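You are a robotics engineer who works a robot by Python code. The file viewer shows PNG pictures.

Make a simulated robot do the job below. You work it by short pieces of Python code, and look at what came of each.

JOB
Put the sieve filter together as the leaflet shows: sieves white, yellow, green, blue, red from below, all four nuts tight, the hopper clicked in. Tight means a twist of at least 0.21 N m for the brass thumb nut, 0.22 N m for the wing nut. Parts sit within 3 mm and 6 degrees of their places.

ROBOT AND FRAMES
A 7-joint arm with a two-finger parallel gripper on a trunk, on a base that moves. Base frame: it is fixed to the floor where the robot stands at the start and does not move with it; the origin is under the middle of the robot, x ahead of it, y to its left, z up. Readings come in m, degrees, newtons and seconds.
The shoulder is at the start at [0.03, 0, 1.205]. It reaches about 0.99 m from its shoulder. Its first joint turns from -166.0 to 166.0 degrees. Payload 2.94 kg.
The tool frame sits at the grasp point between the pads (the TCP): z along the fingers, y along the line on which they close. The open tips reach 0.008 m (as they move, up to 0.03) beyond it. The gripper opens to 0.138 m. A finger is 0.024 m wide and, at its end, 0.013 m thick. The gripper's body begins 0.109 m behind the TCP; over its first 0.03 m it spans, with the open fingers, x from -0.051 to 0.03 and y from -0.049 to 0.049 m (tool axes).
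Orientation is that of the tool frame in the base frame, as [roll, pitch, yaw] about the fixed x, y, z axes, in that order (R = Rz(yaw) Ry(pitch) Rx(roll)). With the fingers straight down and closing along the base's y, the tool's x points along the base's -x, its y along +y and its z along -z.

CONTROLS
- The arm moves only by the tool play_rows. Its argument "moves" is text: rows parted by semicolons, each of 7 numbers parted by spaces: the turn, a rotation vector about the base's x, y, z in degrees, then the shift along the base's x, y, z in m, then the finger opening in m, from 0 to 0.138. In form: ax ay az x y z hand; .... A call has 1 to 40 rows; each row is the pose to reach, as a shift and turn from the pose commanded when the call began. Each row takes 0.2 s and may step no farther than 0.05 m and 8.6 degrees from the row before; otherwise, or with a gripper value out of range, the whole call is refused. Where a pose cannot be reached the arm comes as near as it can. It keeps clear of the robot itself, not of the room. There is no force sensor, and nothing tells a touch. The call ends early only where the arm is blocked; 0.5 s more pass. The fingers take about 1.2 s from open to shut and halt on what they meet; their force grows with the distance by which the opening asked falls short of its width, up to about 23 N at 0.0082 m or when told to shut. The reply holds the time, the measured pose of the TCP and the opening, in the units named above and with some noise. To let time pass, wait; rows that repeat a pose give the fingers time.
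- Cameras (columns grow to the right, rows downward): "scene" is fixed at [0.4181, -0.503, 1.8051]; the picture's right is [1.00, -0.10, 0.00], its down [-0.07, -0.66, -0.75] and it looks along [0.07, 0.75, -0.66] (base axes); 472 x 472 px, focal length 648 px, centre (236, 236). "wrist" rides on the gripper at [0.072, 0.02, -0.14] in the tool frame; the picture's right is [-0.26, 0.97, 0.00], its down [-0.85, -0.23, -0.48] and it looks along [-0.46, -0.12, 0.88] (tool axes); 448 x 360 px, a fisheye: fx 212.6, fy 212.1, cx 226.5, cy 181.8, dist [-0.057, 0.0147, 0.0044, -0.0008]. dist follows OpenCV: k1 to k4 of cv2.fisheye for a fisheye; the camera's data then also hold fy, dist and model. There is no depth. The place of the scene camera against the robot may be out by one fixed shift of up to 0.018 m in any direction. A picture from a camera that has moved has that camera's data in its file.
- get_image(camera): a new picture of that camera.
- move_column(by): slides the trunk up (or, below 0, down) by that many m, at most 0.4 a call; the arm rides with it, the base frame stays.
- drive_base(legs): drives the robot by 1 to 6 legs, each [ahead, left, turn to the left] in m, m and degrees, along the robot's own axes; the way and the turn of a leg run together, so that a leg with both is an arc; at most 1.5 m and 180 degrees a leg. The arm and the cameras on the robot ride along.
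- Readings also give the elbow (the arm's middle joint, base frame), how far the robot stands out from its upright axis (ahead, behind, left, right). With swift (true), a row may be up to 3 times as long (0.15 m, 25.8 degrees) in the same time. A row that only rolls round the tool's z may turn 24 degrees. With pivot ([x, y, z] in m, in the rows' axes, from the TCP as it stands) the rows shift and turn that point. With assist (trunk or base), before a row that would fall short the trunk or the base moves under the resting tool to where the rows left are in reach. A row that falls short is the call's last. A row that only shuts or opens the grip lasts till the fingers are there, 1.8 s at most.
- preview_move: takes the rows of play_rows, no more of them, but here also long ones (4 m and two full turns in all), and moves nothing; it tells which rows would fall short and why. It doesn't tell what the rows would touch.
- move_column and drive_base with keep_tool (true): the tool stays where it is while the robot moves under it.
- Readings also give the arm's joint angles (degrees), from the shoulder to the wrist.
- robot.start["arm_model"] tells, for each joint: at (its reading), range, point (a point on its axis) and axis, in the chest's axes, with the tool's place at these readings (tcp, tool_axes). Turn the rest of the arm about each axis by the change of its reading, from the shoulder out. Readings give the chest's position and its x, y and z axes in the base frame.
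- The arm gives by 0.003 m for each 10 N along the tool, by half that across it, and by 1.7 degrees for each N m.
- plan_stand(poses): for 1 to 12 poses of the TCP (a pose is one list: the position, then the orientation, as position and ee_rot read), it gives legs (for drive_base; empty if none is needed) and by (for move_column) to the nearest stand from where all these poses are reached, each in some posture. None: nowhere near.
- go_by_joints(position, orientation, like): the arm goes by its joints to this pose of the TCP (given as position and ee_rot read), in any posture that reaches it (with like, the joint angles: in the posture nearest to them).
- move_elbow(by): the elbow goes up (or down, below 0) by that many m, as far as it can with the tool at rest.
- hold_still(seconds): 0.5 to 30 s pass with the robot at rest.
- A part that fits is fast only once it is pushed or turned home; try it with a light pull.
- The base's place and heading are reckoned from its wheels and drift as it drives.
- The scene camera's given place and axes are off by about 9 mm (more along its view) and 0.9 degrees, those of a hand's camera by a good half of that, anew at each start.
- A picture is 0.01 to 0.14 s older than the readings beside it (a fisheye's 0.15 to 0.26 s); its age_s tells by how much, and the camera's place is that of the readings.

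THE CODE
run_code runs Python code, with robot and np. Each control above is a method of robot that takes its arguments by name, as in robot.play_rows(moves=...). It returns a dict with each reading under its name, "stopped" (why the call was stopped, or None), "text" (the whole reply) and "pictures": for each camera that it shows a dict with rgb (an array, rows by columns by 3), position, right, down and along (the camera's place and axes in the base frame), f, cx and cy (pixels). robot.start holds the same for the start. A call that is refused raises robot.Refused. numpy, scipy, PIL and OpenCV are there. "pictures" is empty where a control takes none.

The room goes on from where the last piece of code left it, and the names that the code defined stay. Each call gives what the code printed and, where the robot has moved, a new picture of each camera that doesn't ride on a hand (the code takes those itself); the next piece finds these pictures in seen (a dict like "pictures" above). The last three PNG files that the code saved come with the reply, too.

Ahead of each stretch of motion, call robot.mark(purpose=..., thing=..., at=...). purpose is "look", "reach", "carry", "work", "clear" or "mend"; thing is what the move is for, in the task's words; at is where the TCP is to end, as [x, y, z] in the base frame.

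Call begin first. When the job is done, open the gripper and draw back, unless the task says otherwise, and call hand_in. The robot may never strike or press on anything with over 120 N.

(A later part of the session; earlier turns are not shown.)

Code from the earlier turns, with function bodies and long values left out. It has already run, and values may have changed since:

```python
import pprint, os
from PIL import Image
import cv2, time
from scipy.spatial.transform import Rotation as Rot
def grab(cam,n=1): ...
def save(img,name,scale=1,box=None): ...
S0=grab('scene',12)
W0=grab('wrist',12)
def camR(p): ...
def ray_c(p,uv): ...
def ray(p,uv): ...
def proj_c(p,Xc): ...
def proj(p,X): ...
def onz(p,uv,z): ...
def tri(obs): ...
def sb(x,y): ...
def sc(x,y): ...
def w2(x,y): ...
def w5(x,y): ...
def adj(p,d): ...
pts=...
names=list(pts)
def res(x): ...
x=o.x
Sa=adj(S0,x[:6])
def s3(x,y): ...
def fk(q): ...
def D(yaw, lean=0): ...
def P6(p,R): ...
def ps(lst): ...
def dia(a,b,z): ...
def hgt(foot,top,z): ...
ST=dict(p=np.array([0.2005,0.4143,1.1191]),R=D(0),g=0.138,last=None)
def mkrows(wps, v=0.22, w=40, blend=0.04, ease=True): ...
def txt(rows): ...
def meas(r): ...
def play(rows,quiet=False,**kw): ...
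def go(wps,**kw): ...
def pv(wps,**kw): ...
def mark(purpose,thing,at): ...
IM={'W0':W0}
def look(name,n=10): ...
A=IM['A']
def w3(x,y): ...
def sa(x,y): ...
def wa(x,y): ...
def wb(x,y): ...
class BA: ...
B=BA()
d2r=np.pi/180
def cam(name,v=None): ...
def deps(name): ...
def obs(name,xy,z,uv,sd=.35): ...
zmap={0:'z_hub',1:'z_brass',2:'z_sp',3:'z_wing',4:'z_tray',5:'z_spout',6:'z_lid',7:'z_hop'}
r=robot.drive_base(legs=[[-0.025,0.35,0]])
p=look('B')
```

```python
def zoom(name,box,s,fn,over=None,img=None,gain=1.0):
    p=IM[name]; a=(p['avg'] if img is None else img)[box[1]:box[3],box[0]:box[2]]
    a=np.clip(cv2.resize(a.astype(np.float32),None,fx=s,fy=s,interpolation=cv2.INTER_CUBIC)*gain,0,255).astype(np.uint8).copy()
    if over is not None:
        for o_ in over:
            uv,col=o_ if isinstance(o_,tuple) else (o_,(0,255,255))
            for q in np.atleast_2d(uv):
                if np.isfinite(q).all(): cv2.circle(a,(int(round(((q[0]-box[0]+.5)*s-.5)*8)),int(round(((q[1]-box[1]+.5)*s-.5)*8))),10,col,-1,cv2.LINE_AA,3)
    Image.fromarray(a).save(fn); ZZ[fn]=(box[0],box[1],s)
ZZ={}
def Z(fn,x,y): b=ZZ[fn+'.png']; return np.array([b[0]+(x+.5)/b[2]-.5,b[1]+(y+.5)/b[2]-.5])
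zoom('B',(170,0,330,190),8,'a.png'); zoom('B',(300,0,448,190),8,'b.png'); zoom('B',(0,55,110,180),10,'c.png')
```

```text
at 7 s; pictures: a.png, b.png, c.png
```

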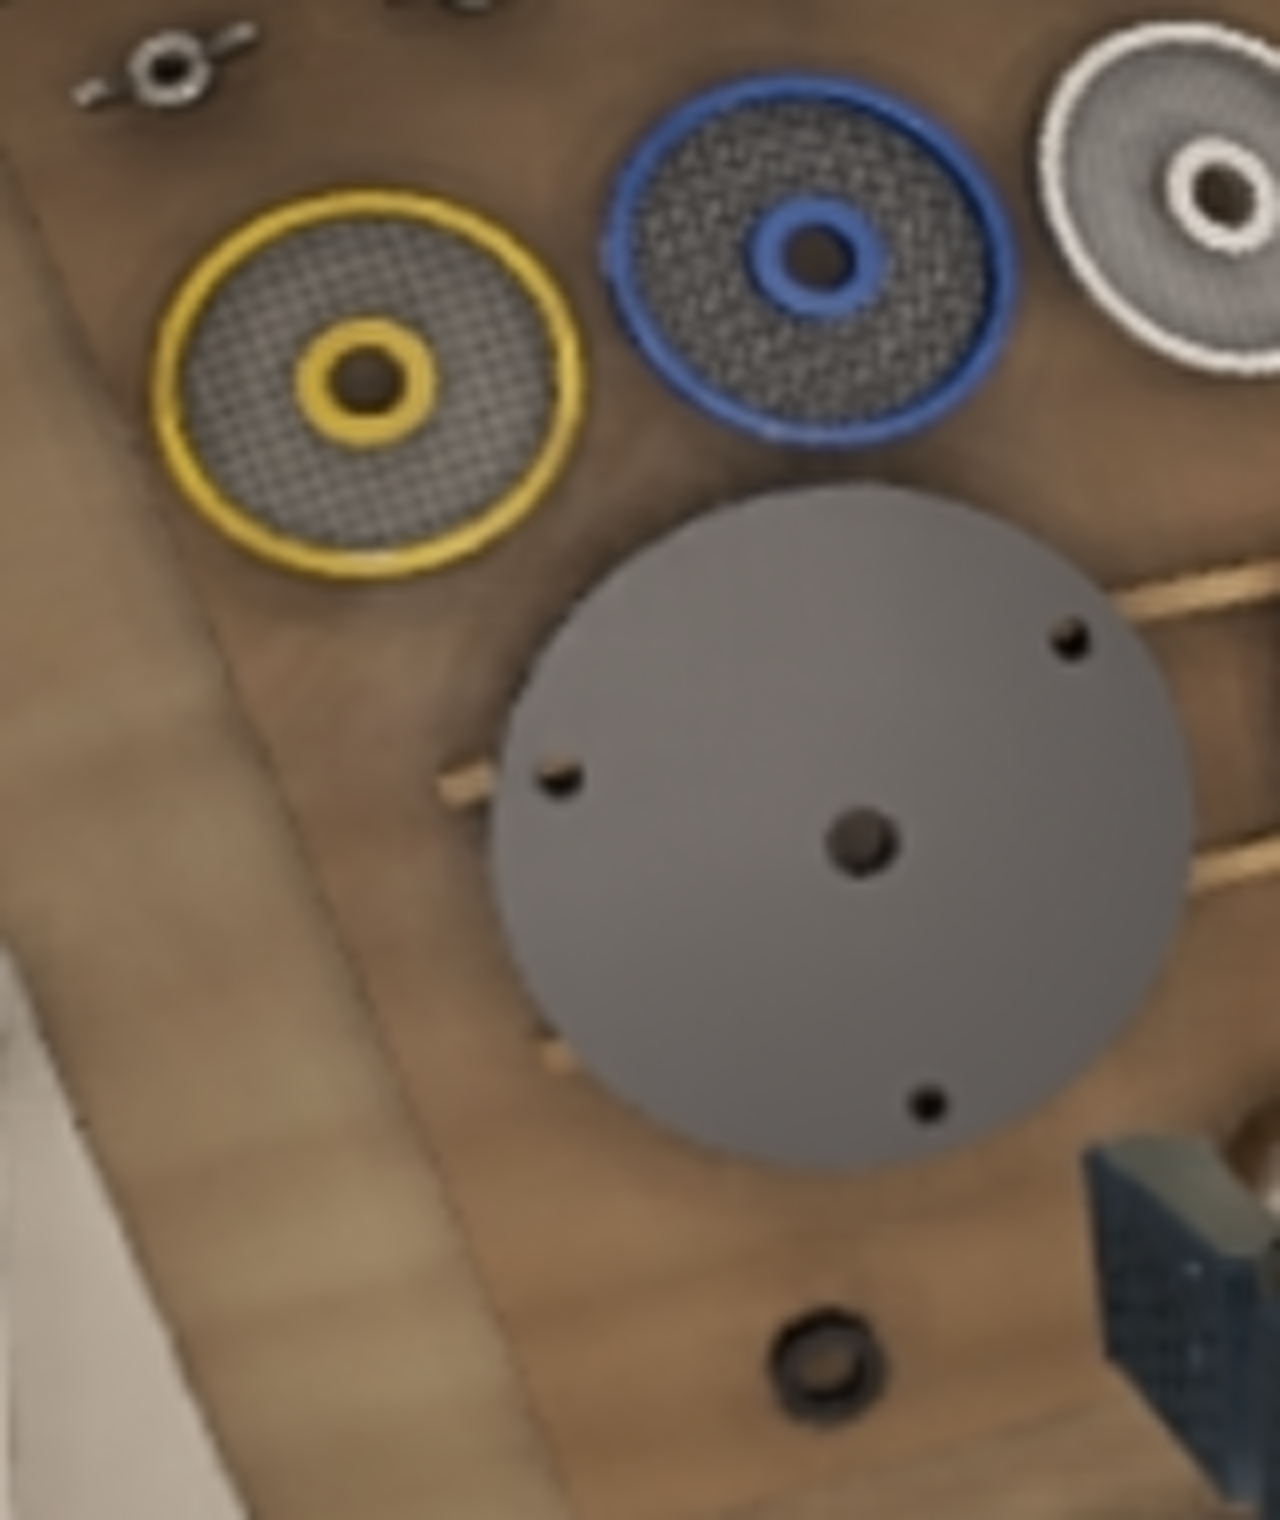

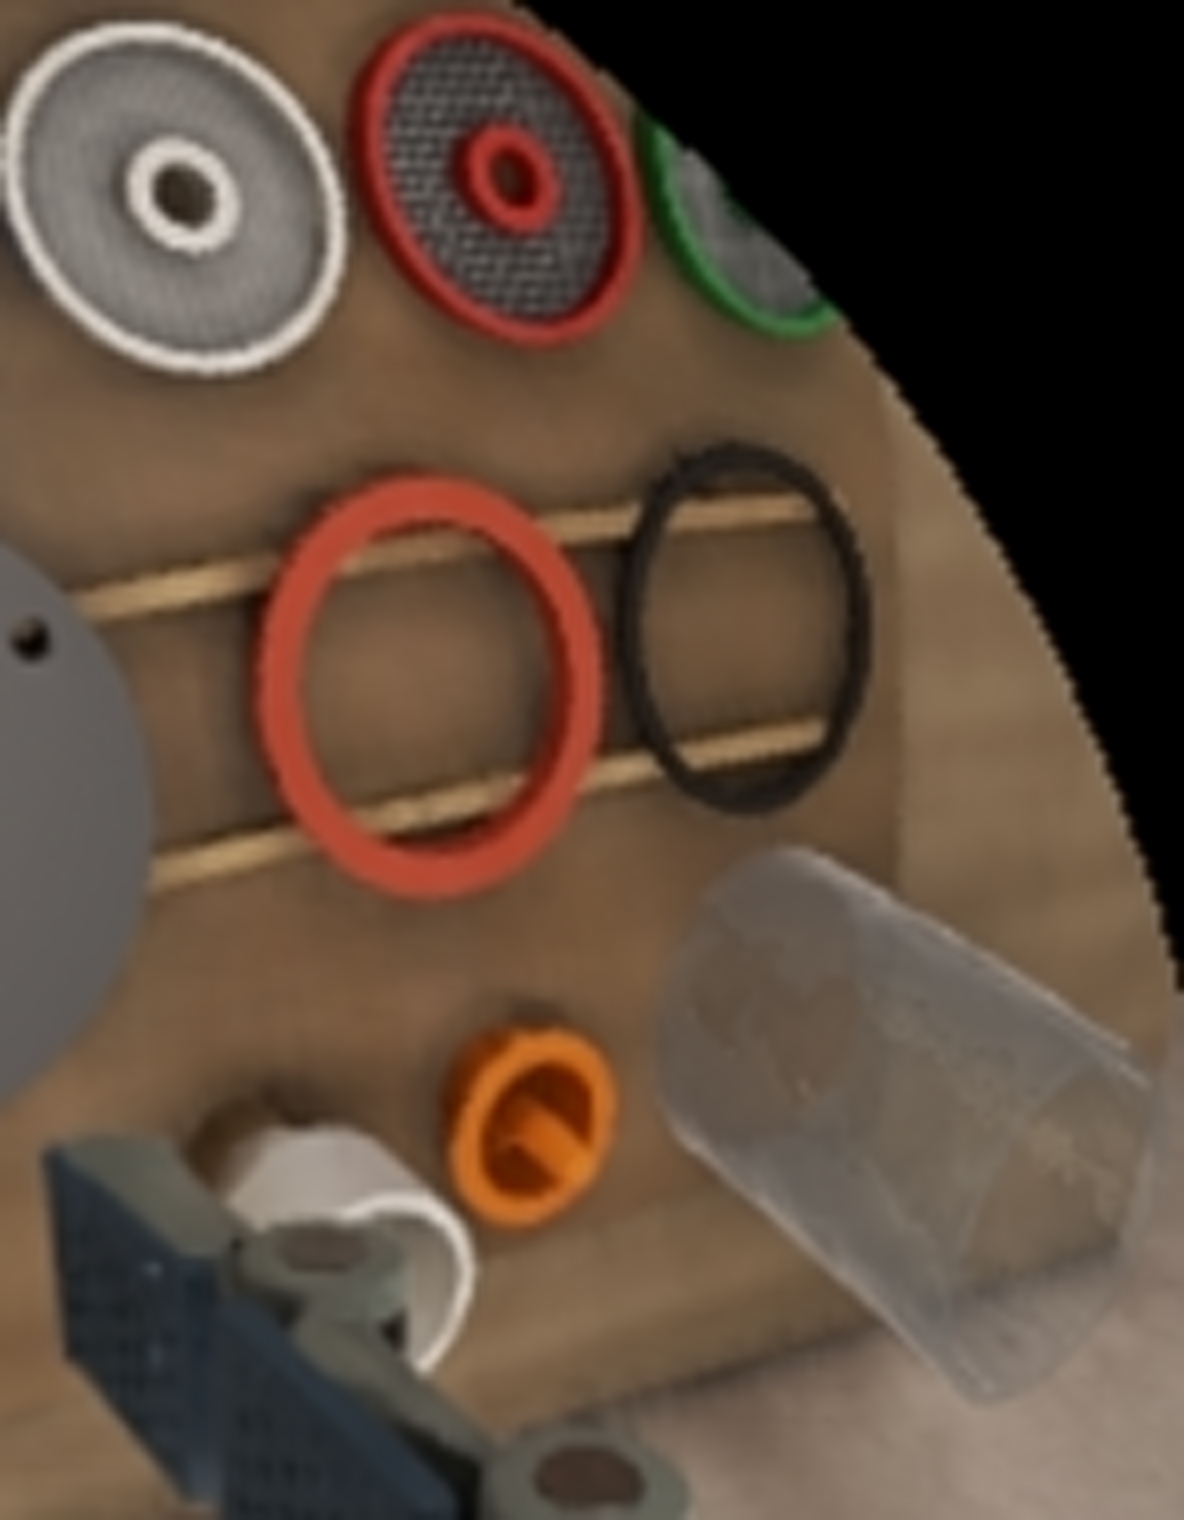

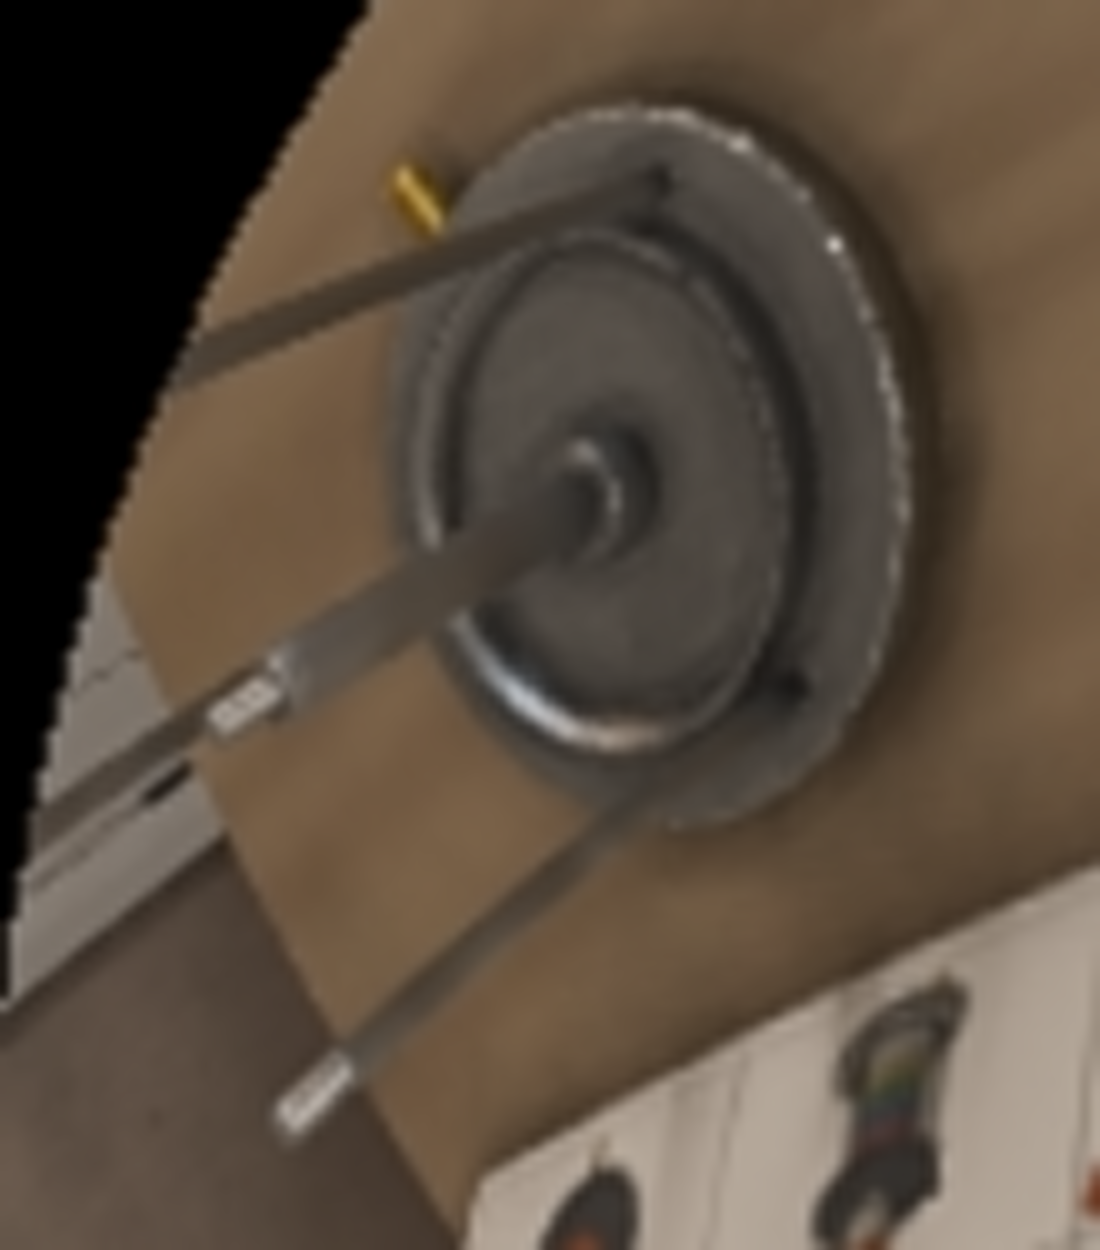

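```python
from scipy.ndimage import map_coordinates, gaussian_filter1d
B.var('st0',np.zeros(3),np.r_[.01,.01,.5*d2r])
for k,z,uv in [('yellow','z_hub',Z('a',367,381)),('blue','z_hub',Z('a',819,258)),('white','z_hub',Z('b',182,194)),('red','z_hub',Z('b',514,177)),('w3','z_wing',Z('a',169,68)),('lidh','z_lid',Z('a',560,777)),('lidc','z_lid',Z('a',862,842)),('lidh2','z_lid',Z('a',1070,639)),('lidh3','z_lid',Z('a',927,1104))]: obs('B',k,z,uv,.25)
obs('B','rod3','z_rod',Z('c',286,1122),.6); obs('B','rod1','z_base',Z('c',652,180),.6); obs('B','rod3','z_base',Z('c',790,690),.6); obs('B','asm','z_post',Z('c',214,724),.6)
B.var('sp4',[.70,.714]); obs('B','sp4','z_sp',Z('a',830,1369)); obs('S0','sp4','z_sp',sb(1405,750))
print(B.solve())
def circ(c,r,z,n=72,a=None):
    a=np.radians(np.linspace(0,360,n,endpoint=False) if a is None else np.array(a,float)); return np.c_[c[0]+r*np.cos(a),c[1]+r*np.sin(a),np.full(len(a),float(np.ravel(z)[0]))]
CH={'lum':[.3,.5,.2],'red':[1,-.8,-.2],'yel':[.5,.5,-1],'blu':[-.8,0,1],'grn':[-.8,1,-.2],'warm':[1,0,-1],'b':[0,0,1],'r':[1,0,0],'g':[0,1,0]}
def findedge(img,uv,nrm,mode,w=2.5,thr=3):
    t=np.arange(-w-1.5,w+1.501,.125); tan=np.c_[-nrm[:,1],nrm[:,0]]; pr=0
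    for k in(-.7,0,.7):
        Q=uv[:,None]+nrm[:,None]*t[None,:,None]+tan[:,None]*k
        pr=pr+map_coordinates(img,[Q[...,1],Q[...,0]],order=3,mode='nearest')/3
    if mode in('rise','fall'): s=gaussian_filter1d(pr,3,axis=1,order=1)*8*(1 if mode=='rise' else -1)
    elif mode=='abs': s=np.abs(gaussian_filter1d(pr,3,axis=1,order=1)*8)
    else: s=gaussian_filter1d(pr,7,axis=1,order=2,mode='nearest')*64*(-1 if mode=='ridge' else 1)
    m=np.abs(t)<=w; s=s[:,m]; t=t[m]; j=s.argmax(1); ok=(j>0)&(j<len(t)-1)&(s.max(1)>thr); j=np.clip(j,1,len(t)-2); i=np.arange(len(j))
    a,b,c=s[i,j-1],s[i,j],s[i,j+1]; d=t[j]+.125*.5*(a-c)/np.minimum(a-2*b+c,-1e-9)
    return uv+nrm*d[:,None],ok,d
def cedge(name,c,r,z,mode,ch='lum',a=None,w=2.5,thr=3,n=36,C=None):
    C=cam(name) if C is None else C; a=np.linspace(0,360,n,endpoint=False) if a is None else np.array(a,float)
    uv=proj(C,circ(c,r,z,a=a)); t=proj(C,circ(c,r,z,a=a+.1))-uv; t/=np.linalg.norm(t,axis=1,keepdims=True)
    o_=(proj(C,circ(c,r+1e-4,z,a=a))-uv)/1e-4; nr=np.c_[-t[:,1],t[:,0]]; k=(nr*o_).sum(1); nr*=np.sign(k)[:,None]; k=np.abs(k)
    q,ok,d=findedge(IM[name]['avg']@np.array(CH[ch],float),uv,nr,mode,w,thr)
    H_,W_=IM[name]['avg'].shape[:2]; ok&=(q[:,0]>2)&(q[:,0]<W_-3)&(q[:,1]>2)&(q[:,1]<H_-3)
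    if C.get('model')=='fisheye': ok&=np.hypot(q[:,0]-224,q[:,1]-180)<219
    return q[ok],k[ok],d[ok]
EDG={}
def addc(name,xy,z,r,mode,ch='lum',sd=.4,tag='',**kw):
    key=(name,xy,z,r,tag); B.terms=[t for t in B.terms if getattr(t[0],'key',None)!=key]
    q,k,d=cedge(name,B.v[xy],B.v[r][0],B.v[z][0],mode,ch,**kw)
    if len(q)<4: return
    dc=ray_c(IM[name],q)
    def f(v):
        C=cam(name,v); dd=dc@camR(C).T; P=C['position'][:2]+dd[:,:2]*((v[z][0]-C['position'][2])/dd[:,2])[:,None]
        return (np.linalg.norm(P-v[xy],axis=1)-v[r][0])*k/sd
    f.key=key; f.sd=sd; B.terms.append((f,deps(name)+[xy,z,r])); EDG[key]=q
def report(th=0):
    for f,d in B.terms:
        r=f(B.v)
        if hasattr(f,'key') and (np.sqrt(np.mean(r**2))*f.sd>=th): print(f.key,len(r),'mean %.2f rms %.2f'%(r.mean()*f.sd,np.sqrt(np.mean(r**2))*f.sd))
        elif not hasattr(f,'key') and np.abs(r).max()>2.5: print(d,r.round(1))
def show(ks=None):
    for k in (ks or [k for k in B.v if not k.startswith('n_')]): print(k,B.v[k].round(4),(B.sd.get(k,np.zeros(1))*1e3).round(1))
B.var('r_rim',.044);B.var('z_rim',B.v['z_hub'][0]-.002);B.var('r_hubm',.0115)
SCH={'yellow':'yel','blue':'blu','white':'b','red':'red','green':'grn'}
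for it in range(2):
    for nm,ks in [('B',['yellow','blue','white','red']),('A',['yellow','blue']),('W0',['yellow','red','green']),('S0',list(SCH))]:
        for k in ks:
            addc(nm,k,'z_rim','r_rim','ridge',{'yellow':'g','blue':'blu','white':'b','red':'red','green':'grn'}[k],sd=.6,n=24)
    print(B.solve())
report(); show()
```

```text
36.282518355298585
60.185910622069834
60.30234191563546
('B', 'yellow', 'z_rim', 'r_rim', '') 24 mean 0.02 rms 0.11
('B', 'blue', 'z_rim', 'r_rim', '') 24 mean -0.01 rms 0.06
('B', 'white', 'z_rim', 'r_rim', '') 24 mean 0.09 rms 0.11
('B', 'red', 'z_rim', 'r_rim', '') 16 mean 0.02 rms 0.07
('A', 'yellow', 'z_rim', 'r_rim', '') 24 mean 0.06 rms 0.11
('A', 'blue', 'z_rim', 'r_rim', '') 24 mean -0.05 rms 0.11
('W0', 'yellow', 'z_rim', 'r_rim', '') 24 mean 0.02 rms 0.10
('W0', 'red', 'z_rim', 'r_rim', '') 24 mean -0.04 rms 0.11
('W0', 'green', 'z_rim', 'r_rim', '') 24 mean -0.08 rms 0.16
('S0', 'yellow', 'z_rim', 'r_rim', '') 24 mean 0.05 rms 0.09
('S0', 'blue', 'z_rim', 'r_rim', '') 24 mean -0.03 rms 0.14
('S0', 'white', 'z_rim', 'r_rim', '') 24 mean 0.02 rms 0.15
('S0', 'red', 'z_rim', 'r_rim', '') 24 mean -0.07 rms 0.16
('S0', 'green', 'z_rim', 'r_rim', '') 24 mean -0.05 rms 0.25
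scene [ 0.0026  0.0096  0.0263 -0.0123 -0.0036  0.0123] [5.2 4.3 6.9 2.1 2.7 2.9]
he [-0.0007 -0.0005 -0.0054 -0.0005  0.0054 -0.0066] [3.1 3.2 3.4 2.3 2.3 2.9]
yellow [0.4736 0.5447] [3.1 3.3]
z_hub [0.8166] [4.3]
white [0.3737 0.7167] [3.  3.1]
red [0.3239 0.8024] [3.1 3. ]
green [0.2741 0.8873] [3.2 3.1]
brass [0.3054 0.6657] [3.2 3.5]
z_brass [0.817] [4.5]
sp1 [0.2193 0.8141] [3.4 3.5]
z_sp [0.8129] [4.4]
sp2 [0.2468 0.766 ] [3.3 3.4]
sp3 [0.2746 0.7181] [3.3 3.4]
w3 [0.406  0.4914] [3.2 3.5]
z_wing [0.8158] [4.3]
w2 [0.3732 0.5475] [3.2 3.4]
tc [0.3961 0.442 ] [3.3 3.7]
z_tray [0.7995] [4.4]
lidh [0.5539 0.6007] [2.9 3.2]
z_lid [0.8236] [4.4]
lidc [0.5538 0.6698] [2.9 3. ]
hop [0.6103 0.8199] [2.8 3.5]
z_hop [0.8838] [4.5]
blue [0.4238 0.6306] [3.  3.1]
lidh2 [0.4939 0.7043] [2.9 3. ]
lidh3 [0.6136 0.7043] [2.8 3. ]
w1 [0.3394 0.6049] [3.2 3.5]
z_rod [0.9861] [3.9]
z_post [0.9435] [4.1]
z_base [0.8121] [4.4]
rod1 [0.5246 0.2388] [3.5 4.1]
rod2 [0.6103 0.1547] [3.6 4.3]
rod3 [0.6404 0.2706] [3.4 4. ]
asm [0.5915 0.2223] [3.5 4.3]
st0 [ 0.0011 -0.0034 -0.0034] [1.4 1.7 2.8]
sp4 [0.6989 0.708 ] [3.  3.1]
r_rim [0.042] [0.2]
z_rim [0.8146] [4.3]
r_hubm [0.0115] [31622.8]
at 7 s; pictures: none, as the robot has not moved
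```

```python
W0['read']=robot.start
for nm in ['W0','A','B']:
    p=IM[nm]; pp,R=meas(p['read']); print(nm,R.inv().apply(p['position']-pp),R.inv().apply(p['along']),R.inv().apply(p['right']))
    t,Rm,_=fk(p['read']['joint angles']); ch=np.array(p['read']['chest position']); ax=np.array(p['read']['chest axes']).T
    print('  fk',ch+ax@t-pp, np.degrees((Rot.from_matrix(ax@Rm)*R.inv()).as_rotvec()))
zoom('B',(290,130,400,270),10,'a.png',gain=1.8); zoom('A',(70,170,180,300),10,'b.png',gain=1.8); zoom('W0',(70,170,180,300),10,'c.png',gain=1.8)
```

```text
W0 [ 0.0742  0.02   -0.1397] [-0.461  -0.1261  0.8784] [-0.265   0.9642 -0.0006]
  fk [ 0.0012 -0.001  -0.0007] [ 0.0351 -0.1    -0.0141]
A [ 0.0718  0.0212 -0.1394] [-0.4589 -0.1232  0.8799] [-0.2618  0.9651 -0.0013]
  fk [ 0.0021  0.0003 -0.0004] [ 0.1562 -0.004   0.0217]
B [ 0.0733  0.0207 -0.1405] [-0.4599 -0.1274  0.8788] [-0.2616  0.9651  0.0031]
  fk [ 0.0008 -0.0015 -0.0001] [-0.0594 -0.0896  0.0086]
at 7 s; pictures: a.png, b.png, c.png
```

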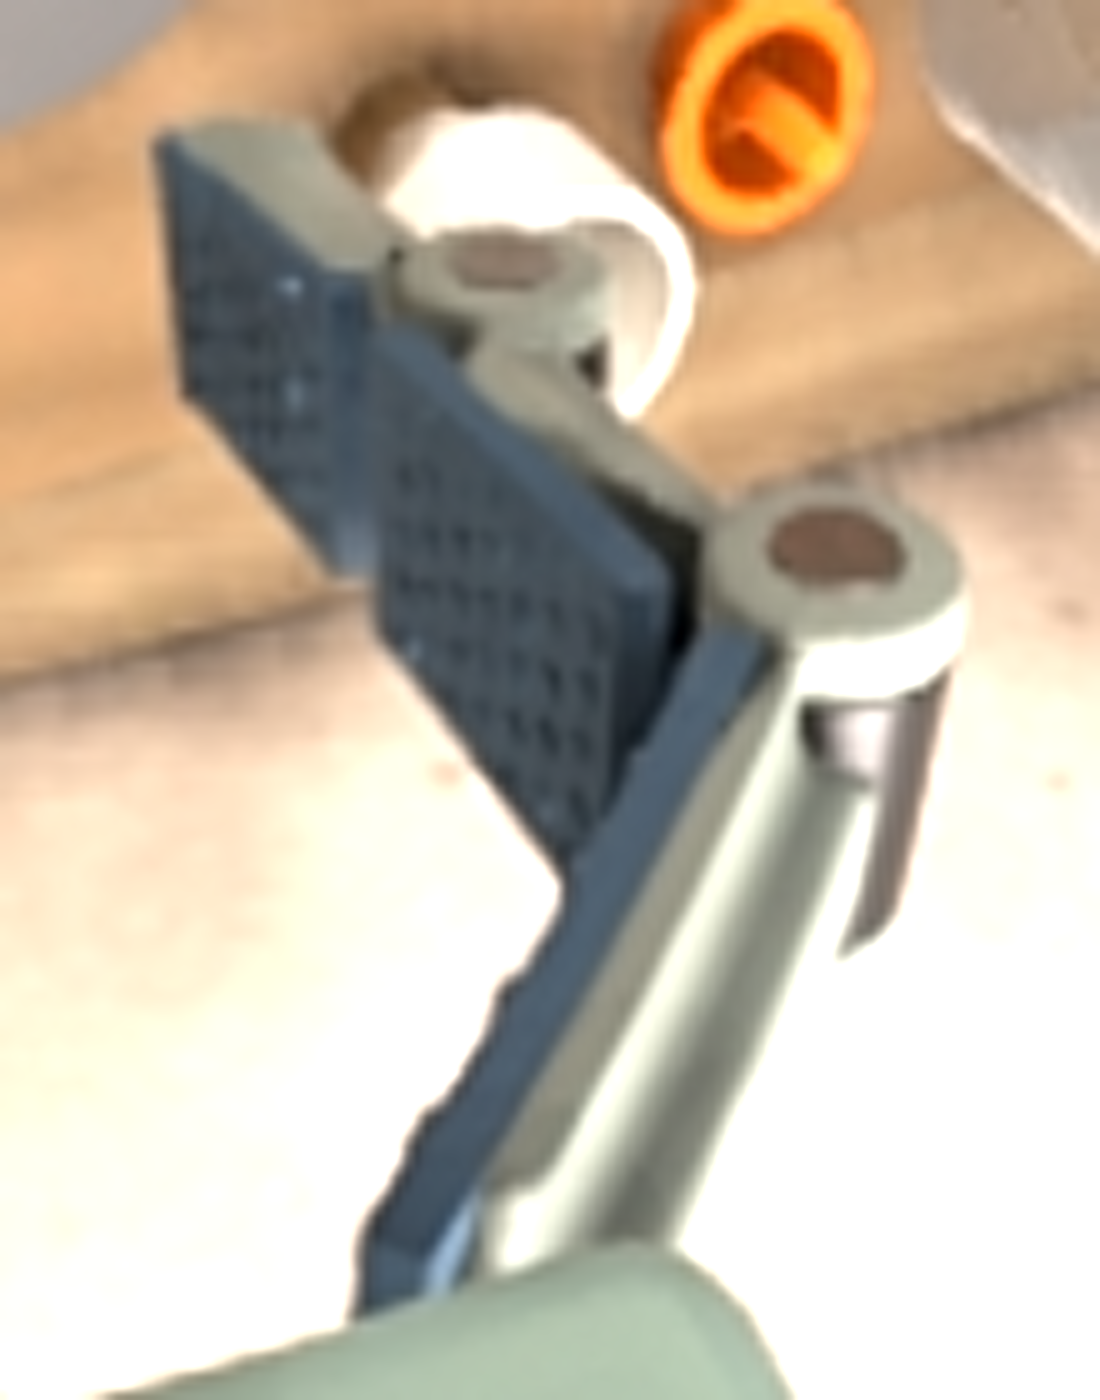

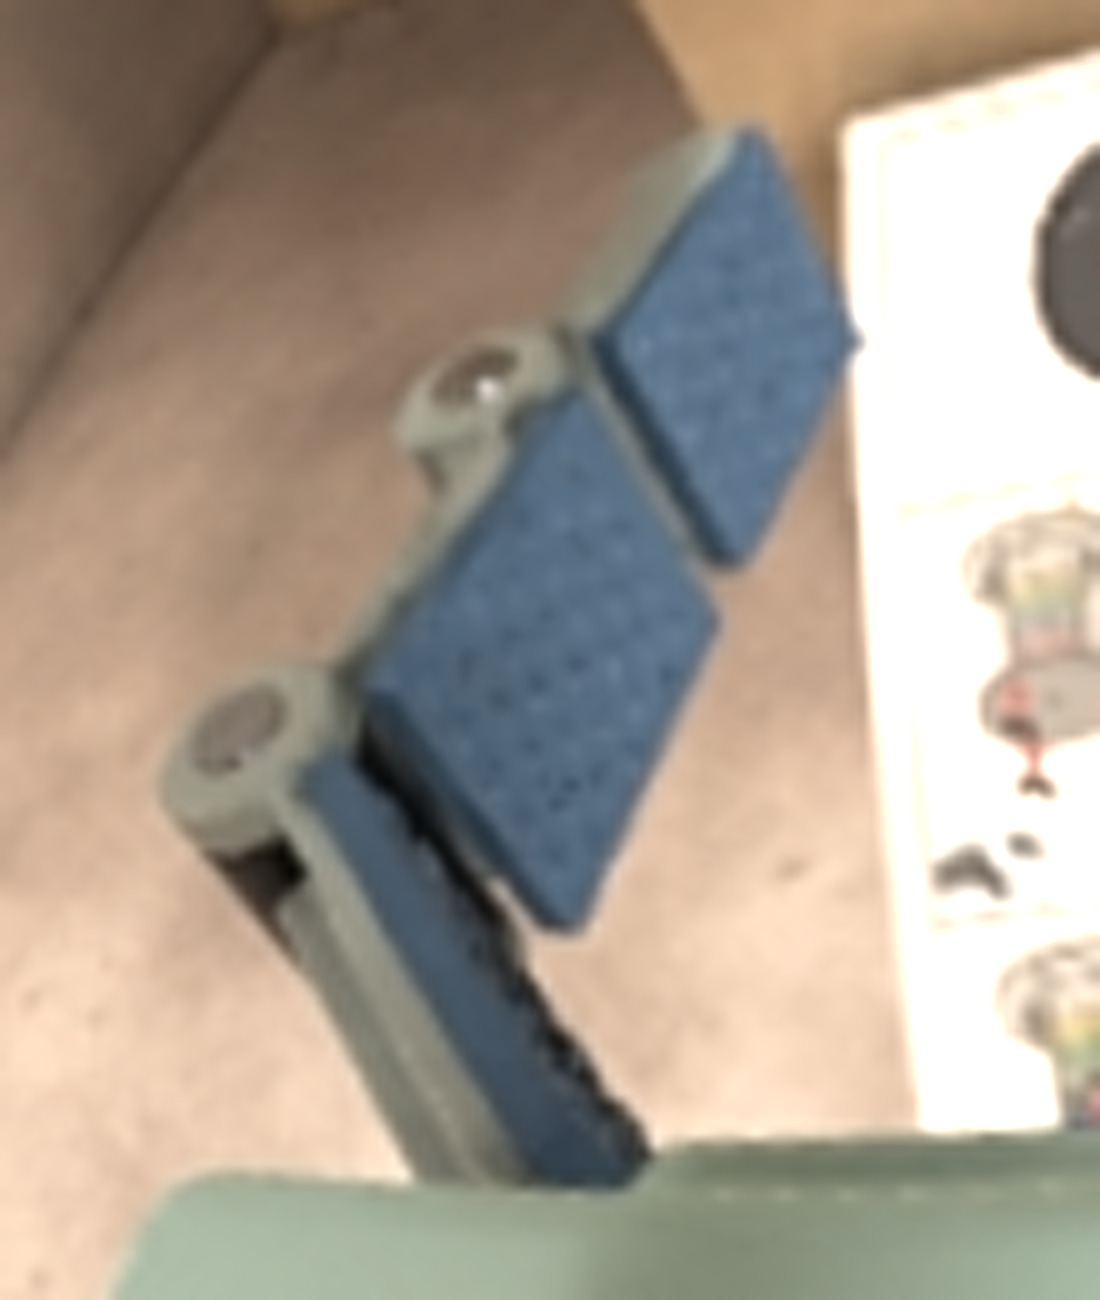

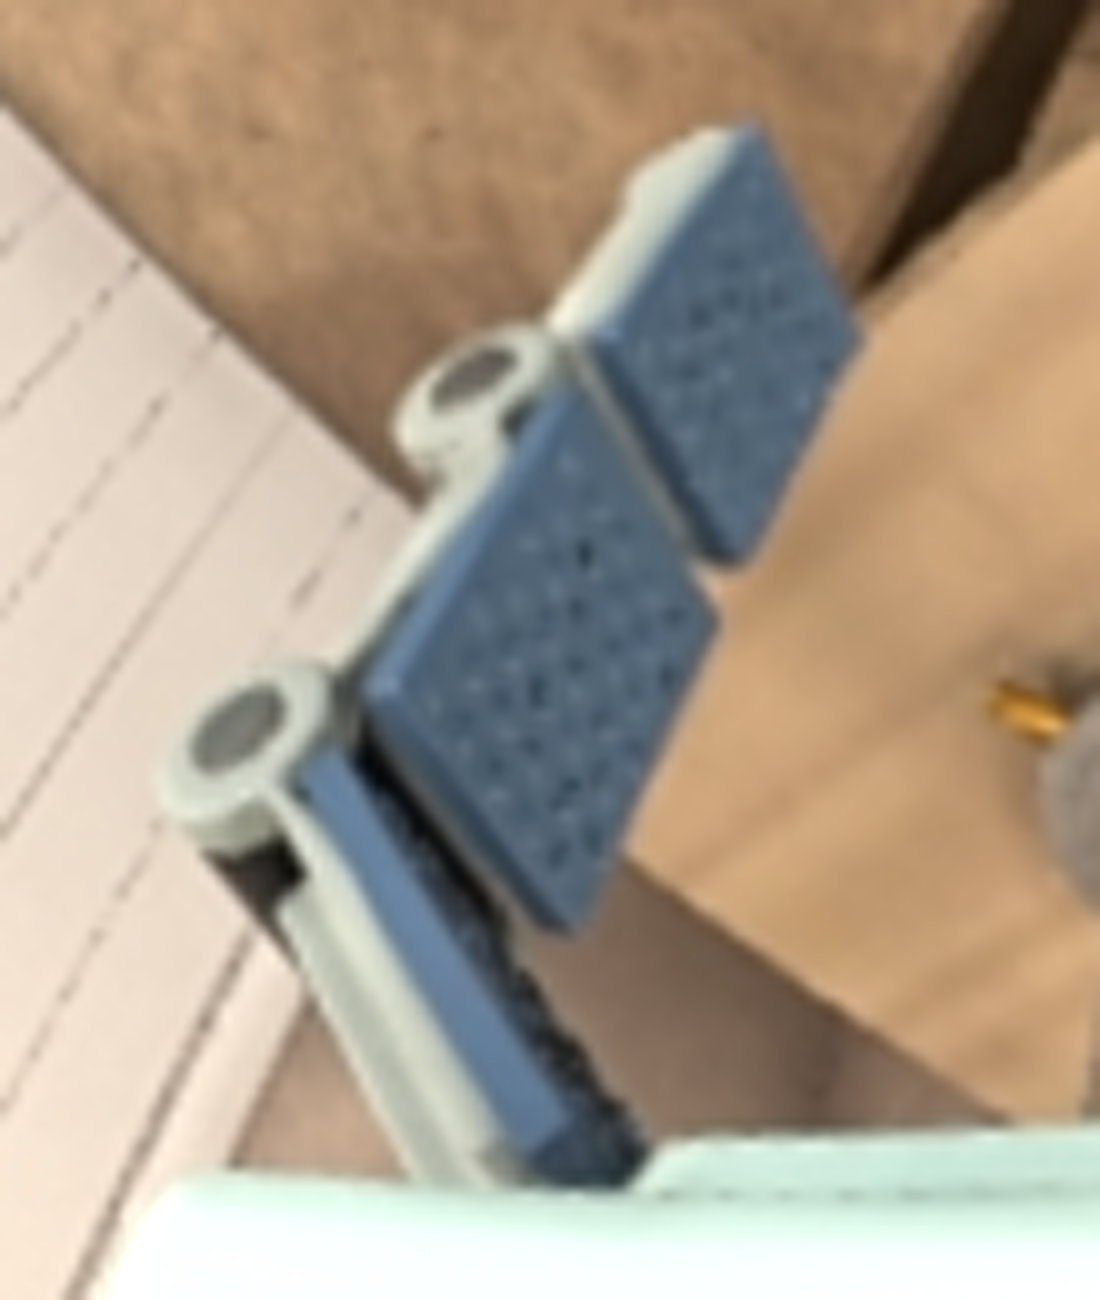

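```python
_al=np.array([-0.4599,-0.1256,0.8790]);_al/=np.linalg.norm(_al);_ri=np.array([-0.2628,0.9648,0.0]);_ri-=_al*(_al@_ri);_ri/=np.linalg.norm(_ri)
RC0=np.stack([_ri,np.cross(_al,_ri),_al],1); PC0=np.array([0.0725,0.0203,-0.14])
INTR={k:W0[k] for k in('f','fy','cx','cy','dist','model')}
def camT(v=None):
    v=B.v if v is None else v; q=dict(INTR); he=v['he']; q['position']=PC0+he[:3]; q['right'],q['down'],q['along']=(RC0@cv2.Rodrigues(he[3:])[0]).T; return q
def tool(name,v=None):
    v=B.v if v is None else v; p=IM[name]
    if 'tp' not in p:
        a,R=meas(p['read']); p['tp']=a; p['tR']=R.as_matrix()
    pos,R=p['tp'],p['tR']
    if 'n_'+name in v: d=v['n_'+name]; pos=pos+d[:3]; R=cv2.Rodrigues(d[3:])[0]@R
    if 'st%d'%p['stand'] in v:
        d=v['st%d'%p['stand']]; dR=cv2.Rodrigues(np.array([0,0,d[2]]))[0]; c=np.array([.5,.5,0]); pos=c+dR@(pos-c)+np.r_[d[:2],0]; R=dR@R
    return pos,R
def cam(name,v=None):
    v=B.v if v is None else v; p=IM[name]
    if p.get('model')!='fisheye': return adj(p,v['scene'])
    q=camT(v); pos,R=tool(name,v); q['position']=pos+R@q['position']; q['right'],q['down'],q['along']=(R@camR(q)).T; return q
B.v['he'][:3]=0
B.var('f_w',.012,.001); B.var('f_tip',.008,.0004); B.var('f_z1',-.02); B.var('f_z2',-.055); B.var('f_pin1',[.014,.08,-.025],.01); B.var('f_pin2',[.014,.08,-.06],.01); B.var('f_g',.1377/2,.0002)
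def fobs(fn,uv,dp,sd=.4): B.terms.append((lambda v:(proj(camT(v),fn(v))[0]-uv)/sd,['he']+dp))
for sy,sx,zk,uv in [(1,1,'f_tip',Z('a',157,143)),(1,-1,'f_tip',Z('a',183,397)),(1,1,'f_z1',Z('a',322,275)),(1,-1,'f_z1',Z('a',335,572)),(1,1,'f_z2',Z('a',620,590)),
   (-1,1,'f_tip',Z('c',756,122)),(-1,-1,'f_tip',Z('c',864,335)),(-1,1,'f_z1',Z('c',618,340)),(-1,-1,'f_z1',Z('c',745,562)),(-1,1,'f_z2',Z('c',397,690)),(-1,-1,'f_z2',Z('c',580,925))]:
    fobs(lambda v,sx=sx,sy=sy,zk=zk:np.r_[sx*v['f_w'],sy*v['f_g'],v[zk]],uv,['f_w','f_g',zk],.5)
for sy,k,uv in [(1,'f_pin1',Z('a',507,263)),(1,'f_pin2',Z('a',836,545)),(-1,'f_pin1',Z('c',474,378)),(-1,'f_pin2',Z('c',238,728))]:
    fobs(lambda v,sy=sy,k=k:v[k]*[1,sy,1],uv,[k],.25)
print(B.solve()); report(.2); show(list(B.v))
for f,d in B.terms[-15:]: print(d[-1],f(B.v).round(1))
```

```text
88.09173304603252
('S0', 'green', 'z_rim', 'r_rim', '') 24 mean -0.05 rms 0.24
['he', 'f_w', 'f_g', 'f_tip'] [ 1. -3.]
scene [ 0.0041  0.0086  0.0255 -0.0128 -0.0028  0.0139] [3.3 2.9 4.2 2.  2.4 2.3]
he [ 0.0002  0.     -0.0042  0.0021  0.0043 -0.0068] [0.4 0.4 0.8 2.1 1.9 0.9]
yellow [0.4762 0.5462] [0.9 0.8]
z_hub [0.8156] [1.5]
n_W0 [-0.0001 -0.      0.0001  0.0008 -0.0008 -0.0003] [0.5 0.5 0.5 1.7 1.8 1.7]
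white [0.3764 0.7186] [1.1 1. ]
red [0.3266 0.8046] [1.3 1.3]
green [0.2769 0.8896] [1.5 1.6]
brass [0.3079 0.6672] [1.3 1.8]
z_brass [0.8164] [2.1]
sp1 [0.2219 0.8162] [1.6 2. ]
z_sp [0.8121] [1.8]
sp2 [0.2495 0.768 ] [1.5 1.9]
sp3 [0.2772 0.7199] [1.4 1.7]
w3 [0.4084 0.4928] [1.  0.9]
z_wing [0.815] [1.5]
w2 [0.3756 0.549 ] [1.1 1.1]
tc [0.3985 0.4433] [1.1 1.2]
z_tray [0.7987] [1.7]
lidh [0.5567 0.6021] [1.  0.8]
z_lid [0.8224] [1.6]
lidc [0.5568 0.6714] [1. 1.]
hop [0.6138 0.8223] [1.4 2.3]
z_hop [0.8821] [2.]
n_A [ 0.0001 -0.     -0.0002  0.0003  0.0005 -0.0001] [0.5 0.5 0.5 1.4 1.8 1.7]
blue [0.4265 0.6322] [1.  0.8]
lidh2 [0.4969 0.706 ] [1.  1.1]
lidh3 [0.6167 0.7057] [1.1 1.1]
w1 [0.3419 0.6065] [1.2 1.4]
z_rod [0.9856] [1.3]
z_post [0.9425] [1.6]
z_base [0.811] [1.7]
rod1 [0.5268 0.2398] [1.2 1.3]
rod2 [0.6127 0.1551] [1.4 1.5]
rod3 [0.643  0.2714] [1.2 1.3]
asm [0.5939 0.2232] [1.3 1.7]
st0 [ 0.0009 -0.0022 -0.0039] [1.  1.3 2.7]
n_B [-0.      0.      0.0001 -0.0004 -0.0016 -0.    ] [0.5 0.5 0.4 1.8 1.9 2. ]
sp4 [0.702 0.709] [1.5 1.4]
r_rim [0.042] [0.2]
z_rim [0.8136] [1.5]
r_hubm [0.0115] [31622.8]
f_w [0.0113] [0.2]
f_tip [0.008] [0.4]
f_z1 [-0.0245] [0.7]
f_z2 [-0.0645] [0.7]
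f_pin1 [ 0.0112  0.0822 -0.0269] [0.7 0.9 1.4]
f_pin2 [ 0.012   0.0823 -0.0672] [0.6 0.8 1. ]
f_g [0.0689] [0.2]
f_tip [ 1.  -2.4]
f_tip [ 1. -3.]
f_z1 [0.1 2.2]
f_z1 [-0.   0.5]
f_z2 [-1.9  0.3]
f_tip [-0.8  0. ]
f_tip [-2.  -0.3]
f_z1 [-0.3 -2. ]
f_z1 [ 0.3 -0.2]
f_z2 [0.7 0.2]
f_z2 [0.7 2.2]
f_pin1 [-0.1 -0.4]
f_pin2 [0.1 0.1]
f_pin1 [0.1 0.5]
f_pin2 [-0.  -0.2]
at 7 s; pictures: none, as the robot has not moved
```

```python
CB=cam('B'); CS=cam('S0')
def zb(x,y): return np.array([300+(x+.5)/8-.5,(y+.5)/8-.5])
X,e=tri([(CB,zb(745,628)),(CS,sb(642,488))]); print(X,e)
B.var('oring',X[:2]); B.var('z_or',X[2]); B.var('r_or',.053)
X,e=tri([(CB,zb(432,684)),(CS,sb(803,612))]); print(X,e)
B.var('gasket',X[:2]); B.var('z_ga',X[2]); B.var('r_ga',.0565); B.var('r_gai',.045); B.var('r_lid',.083)
for it in range(2):
    for nm in('B','S0','W0'): addc(nm,'oring','z_or','r_or','valley','r',sd=.8,n=24,w=3)
    for nm in('B','S0'): addc(nm,'gasket','z_ga','r_ga','fall','red',sd=.8,n=24,w=2); 
    addc('B','lidc','z_lid','r_lid','rise','warm',sd=.6,n=24,w=3,thr=1.5)
    B.solve()
report(.17); show(['oring','z_or','r_or','gasket','z_ga','r_ga','r_lid','z_lid','z_tray'])
v=B.v
ov=lambda C:[proj(C,circ(v['oring'],v['r_or'][0]+.0035,v['z_or'])),proj(C,circ(v['oring'],v['r_or'][0]-.0035,v['z_or'])),proj(C,circ(v['gasket'],v['r_ga'][0],v['z_ga'])),proj(C,circ(v['lidc'],v['r_lid'][0],v['z_lid'])),(proj(C,circ(v['lidc'],v['r_lid'][0],v['z_lid']-.01)),(255,255,0))]
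zoom('S0',(145,125,295,250),10,'a.png',ov(cam('S0')),gain=1.4)
ov2=lambda C:[proj(C,circ(v['asm'],.083,v['z_base'])),proj(C,circ(v['asm'],.059,v['z_base']+.01)),(proj(C,circ(v['asm'],.083,v['z_tray']-.004)),(255,255,0))]
zoom('S0',(240,270,350,420),9,'b.png',ov2(cam('S0')));zoom('A',(165,45,280,160),10,'c.png',ov2(cam('A')),gain=1.3)
```

```text
[0.4077 0.9163 0.8226] [array([ 0.1, -0.3]), array([0.3, 0. ])]
[0.4695 0.8097 0.829 ] [array([-0.1, -0. ]), array([-0. , -0.1])]
('S0', 'red', 'z_rim', 'r_rim', '') 24 mean -0.07 rms 0.18
('S0', 'green', 'z_rim', 'r_rim', '') 24 mean -0.05 rms 0.24
['he', 'f_w', 'f_g', 'f_tip'] [ 1. -3.]
('B', 'oring', 'z_or', 'r_or', '') 24 mean 0.10 rms 0.80
('S0', 'oring', 'z_or', 'r_or', '') 22 mean -0.20 rms 0.89
('W0', 'oring', 'z_or', 'r_or', '') 24 mean -0.12 rms 0.37
('B', 'gasket', 'z_ga', 'r_ga', '') 24 mean -0.04 rms 0.18
('S0', 'gasket', 'z_ga', 'r_ga', '') 24 mean 0.10 rms 0.26
('B', 'lidc', 'z_lid', 'r_lid', '') 24 mean 0.00 rms 0.24
oring [0.4075 0.9249] [1.4 2.2]
z_or [0.8161] [2.]
r_or [0.0518] [0.4]
gasket [0.4694 0.8191] [1.2 2. ]
z_ga [0.8211] [2.2]
r_ga [0.0563] [0.4]
r_lid [0.0835] [0.4]
z_lid [0.8228] [1.6]
z_tray [0.7989] [1.7]
at 7 s; pictures: a.png, b.png, c.png
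```

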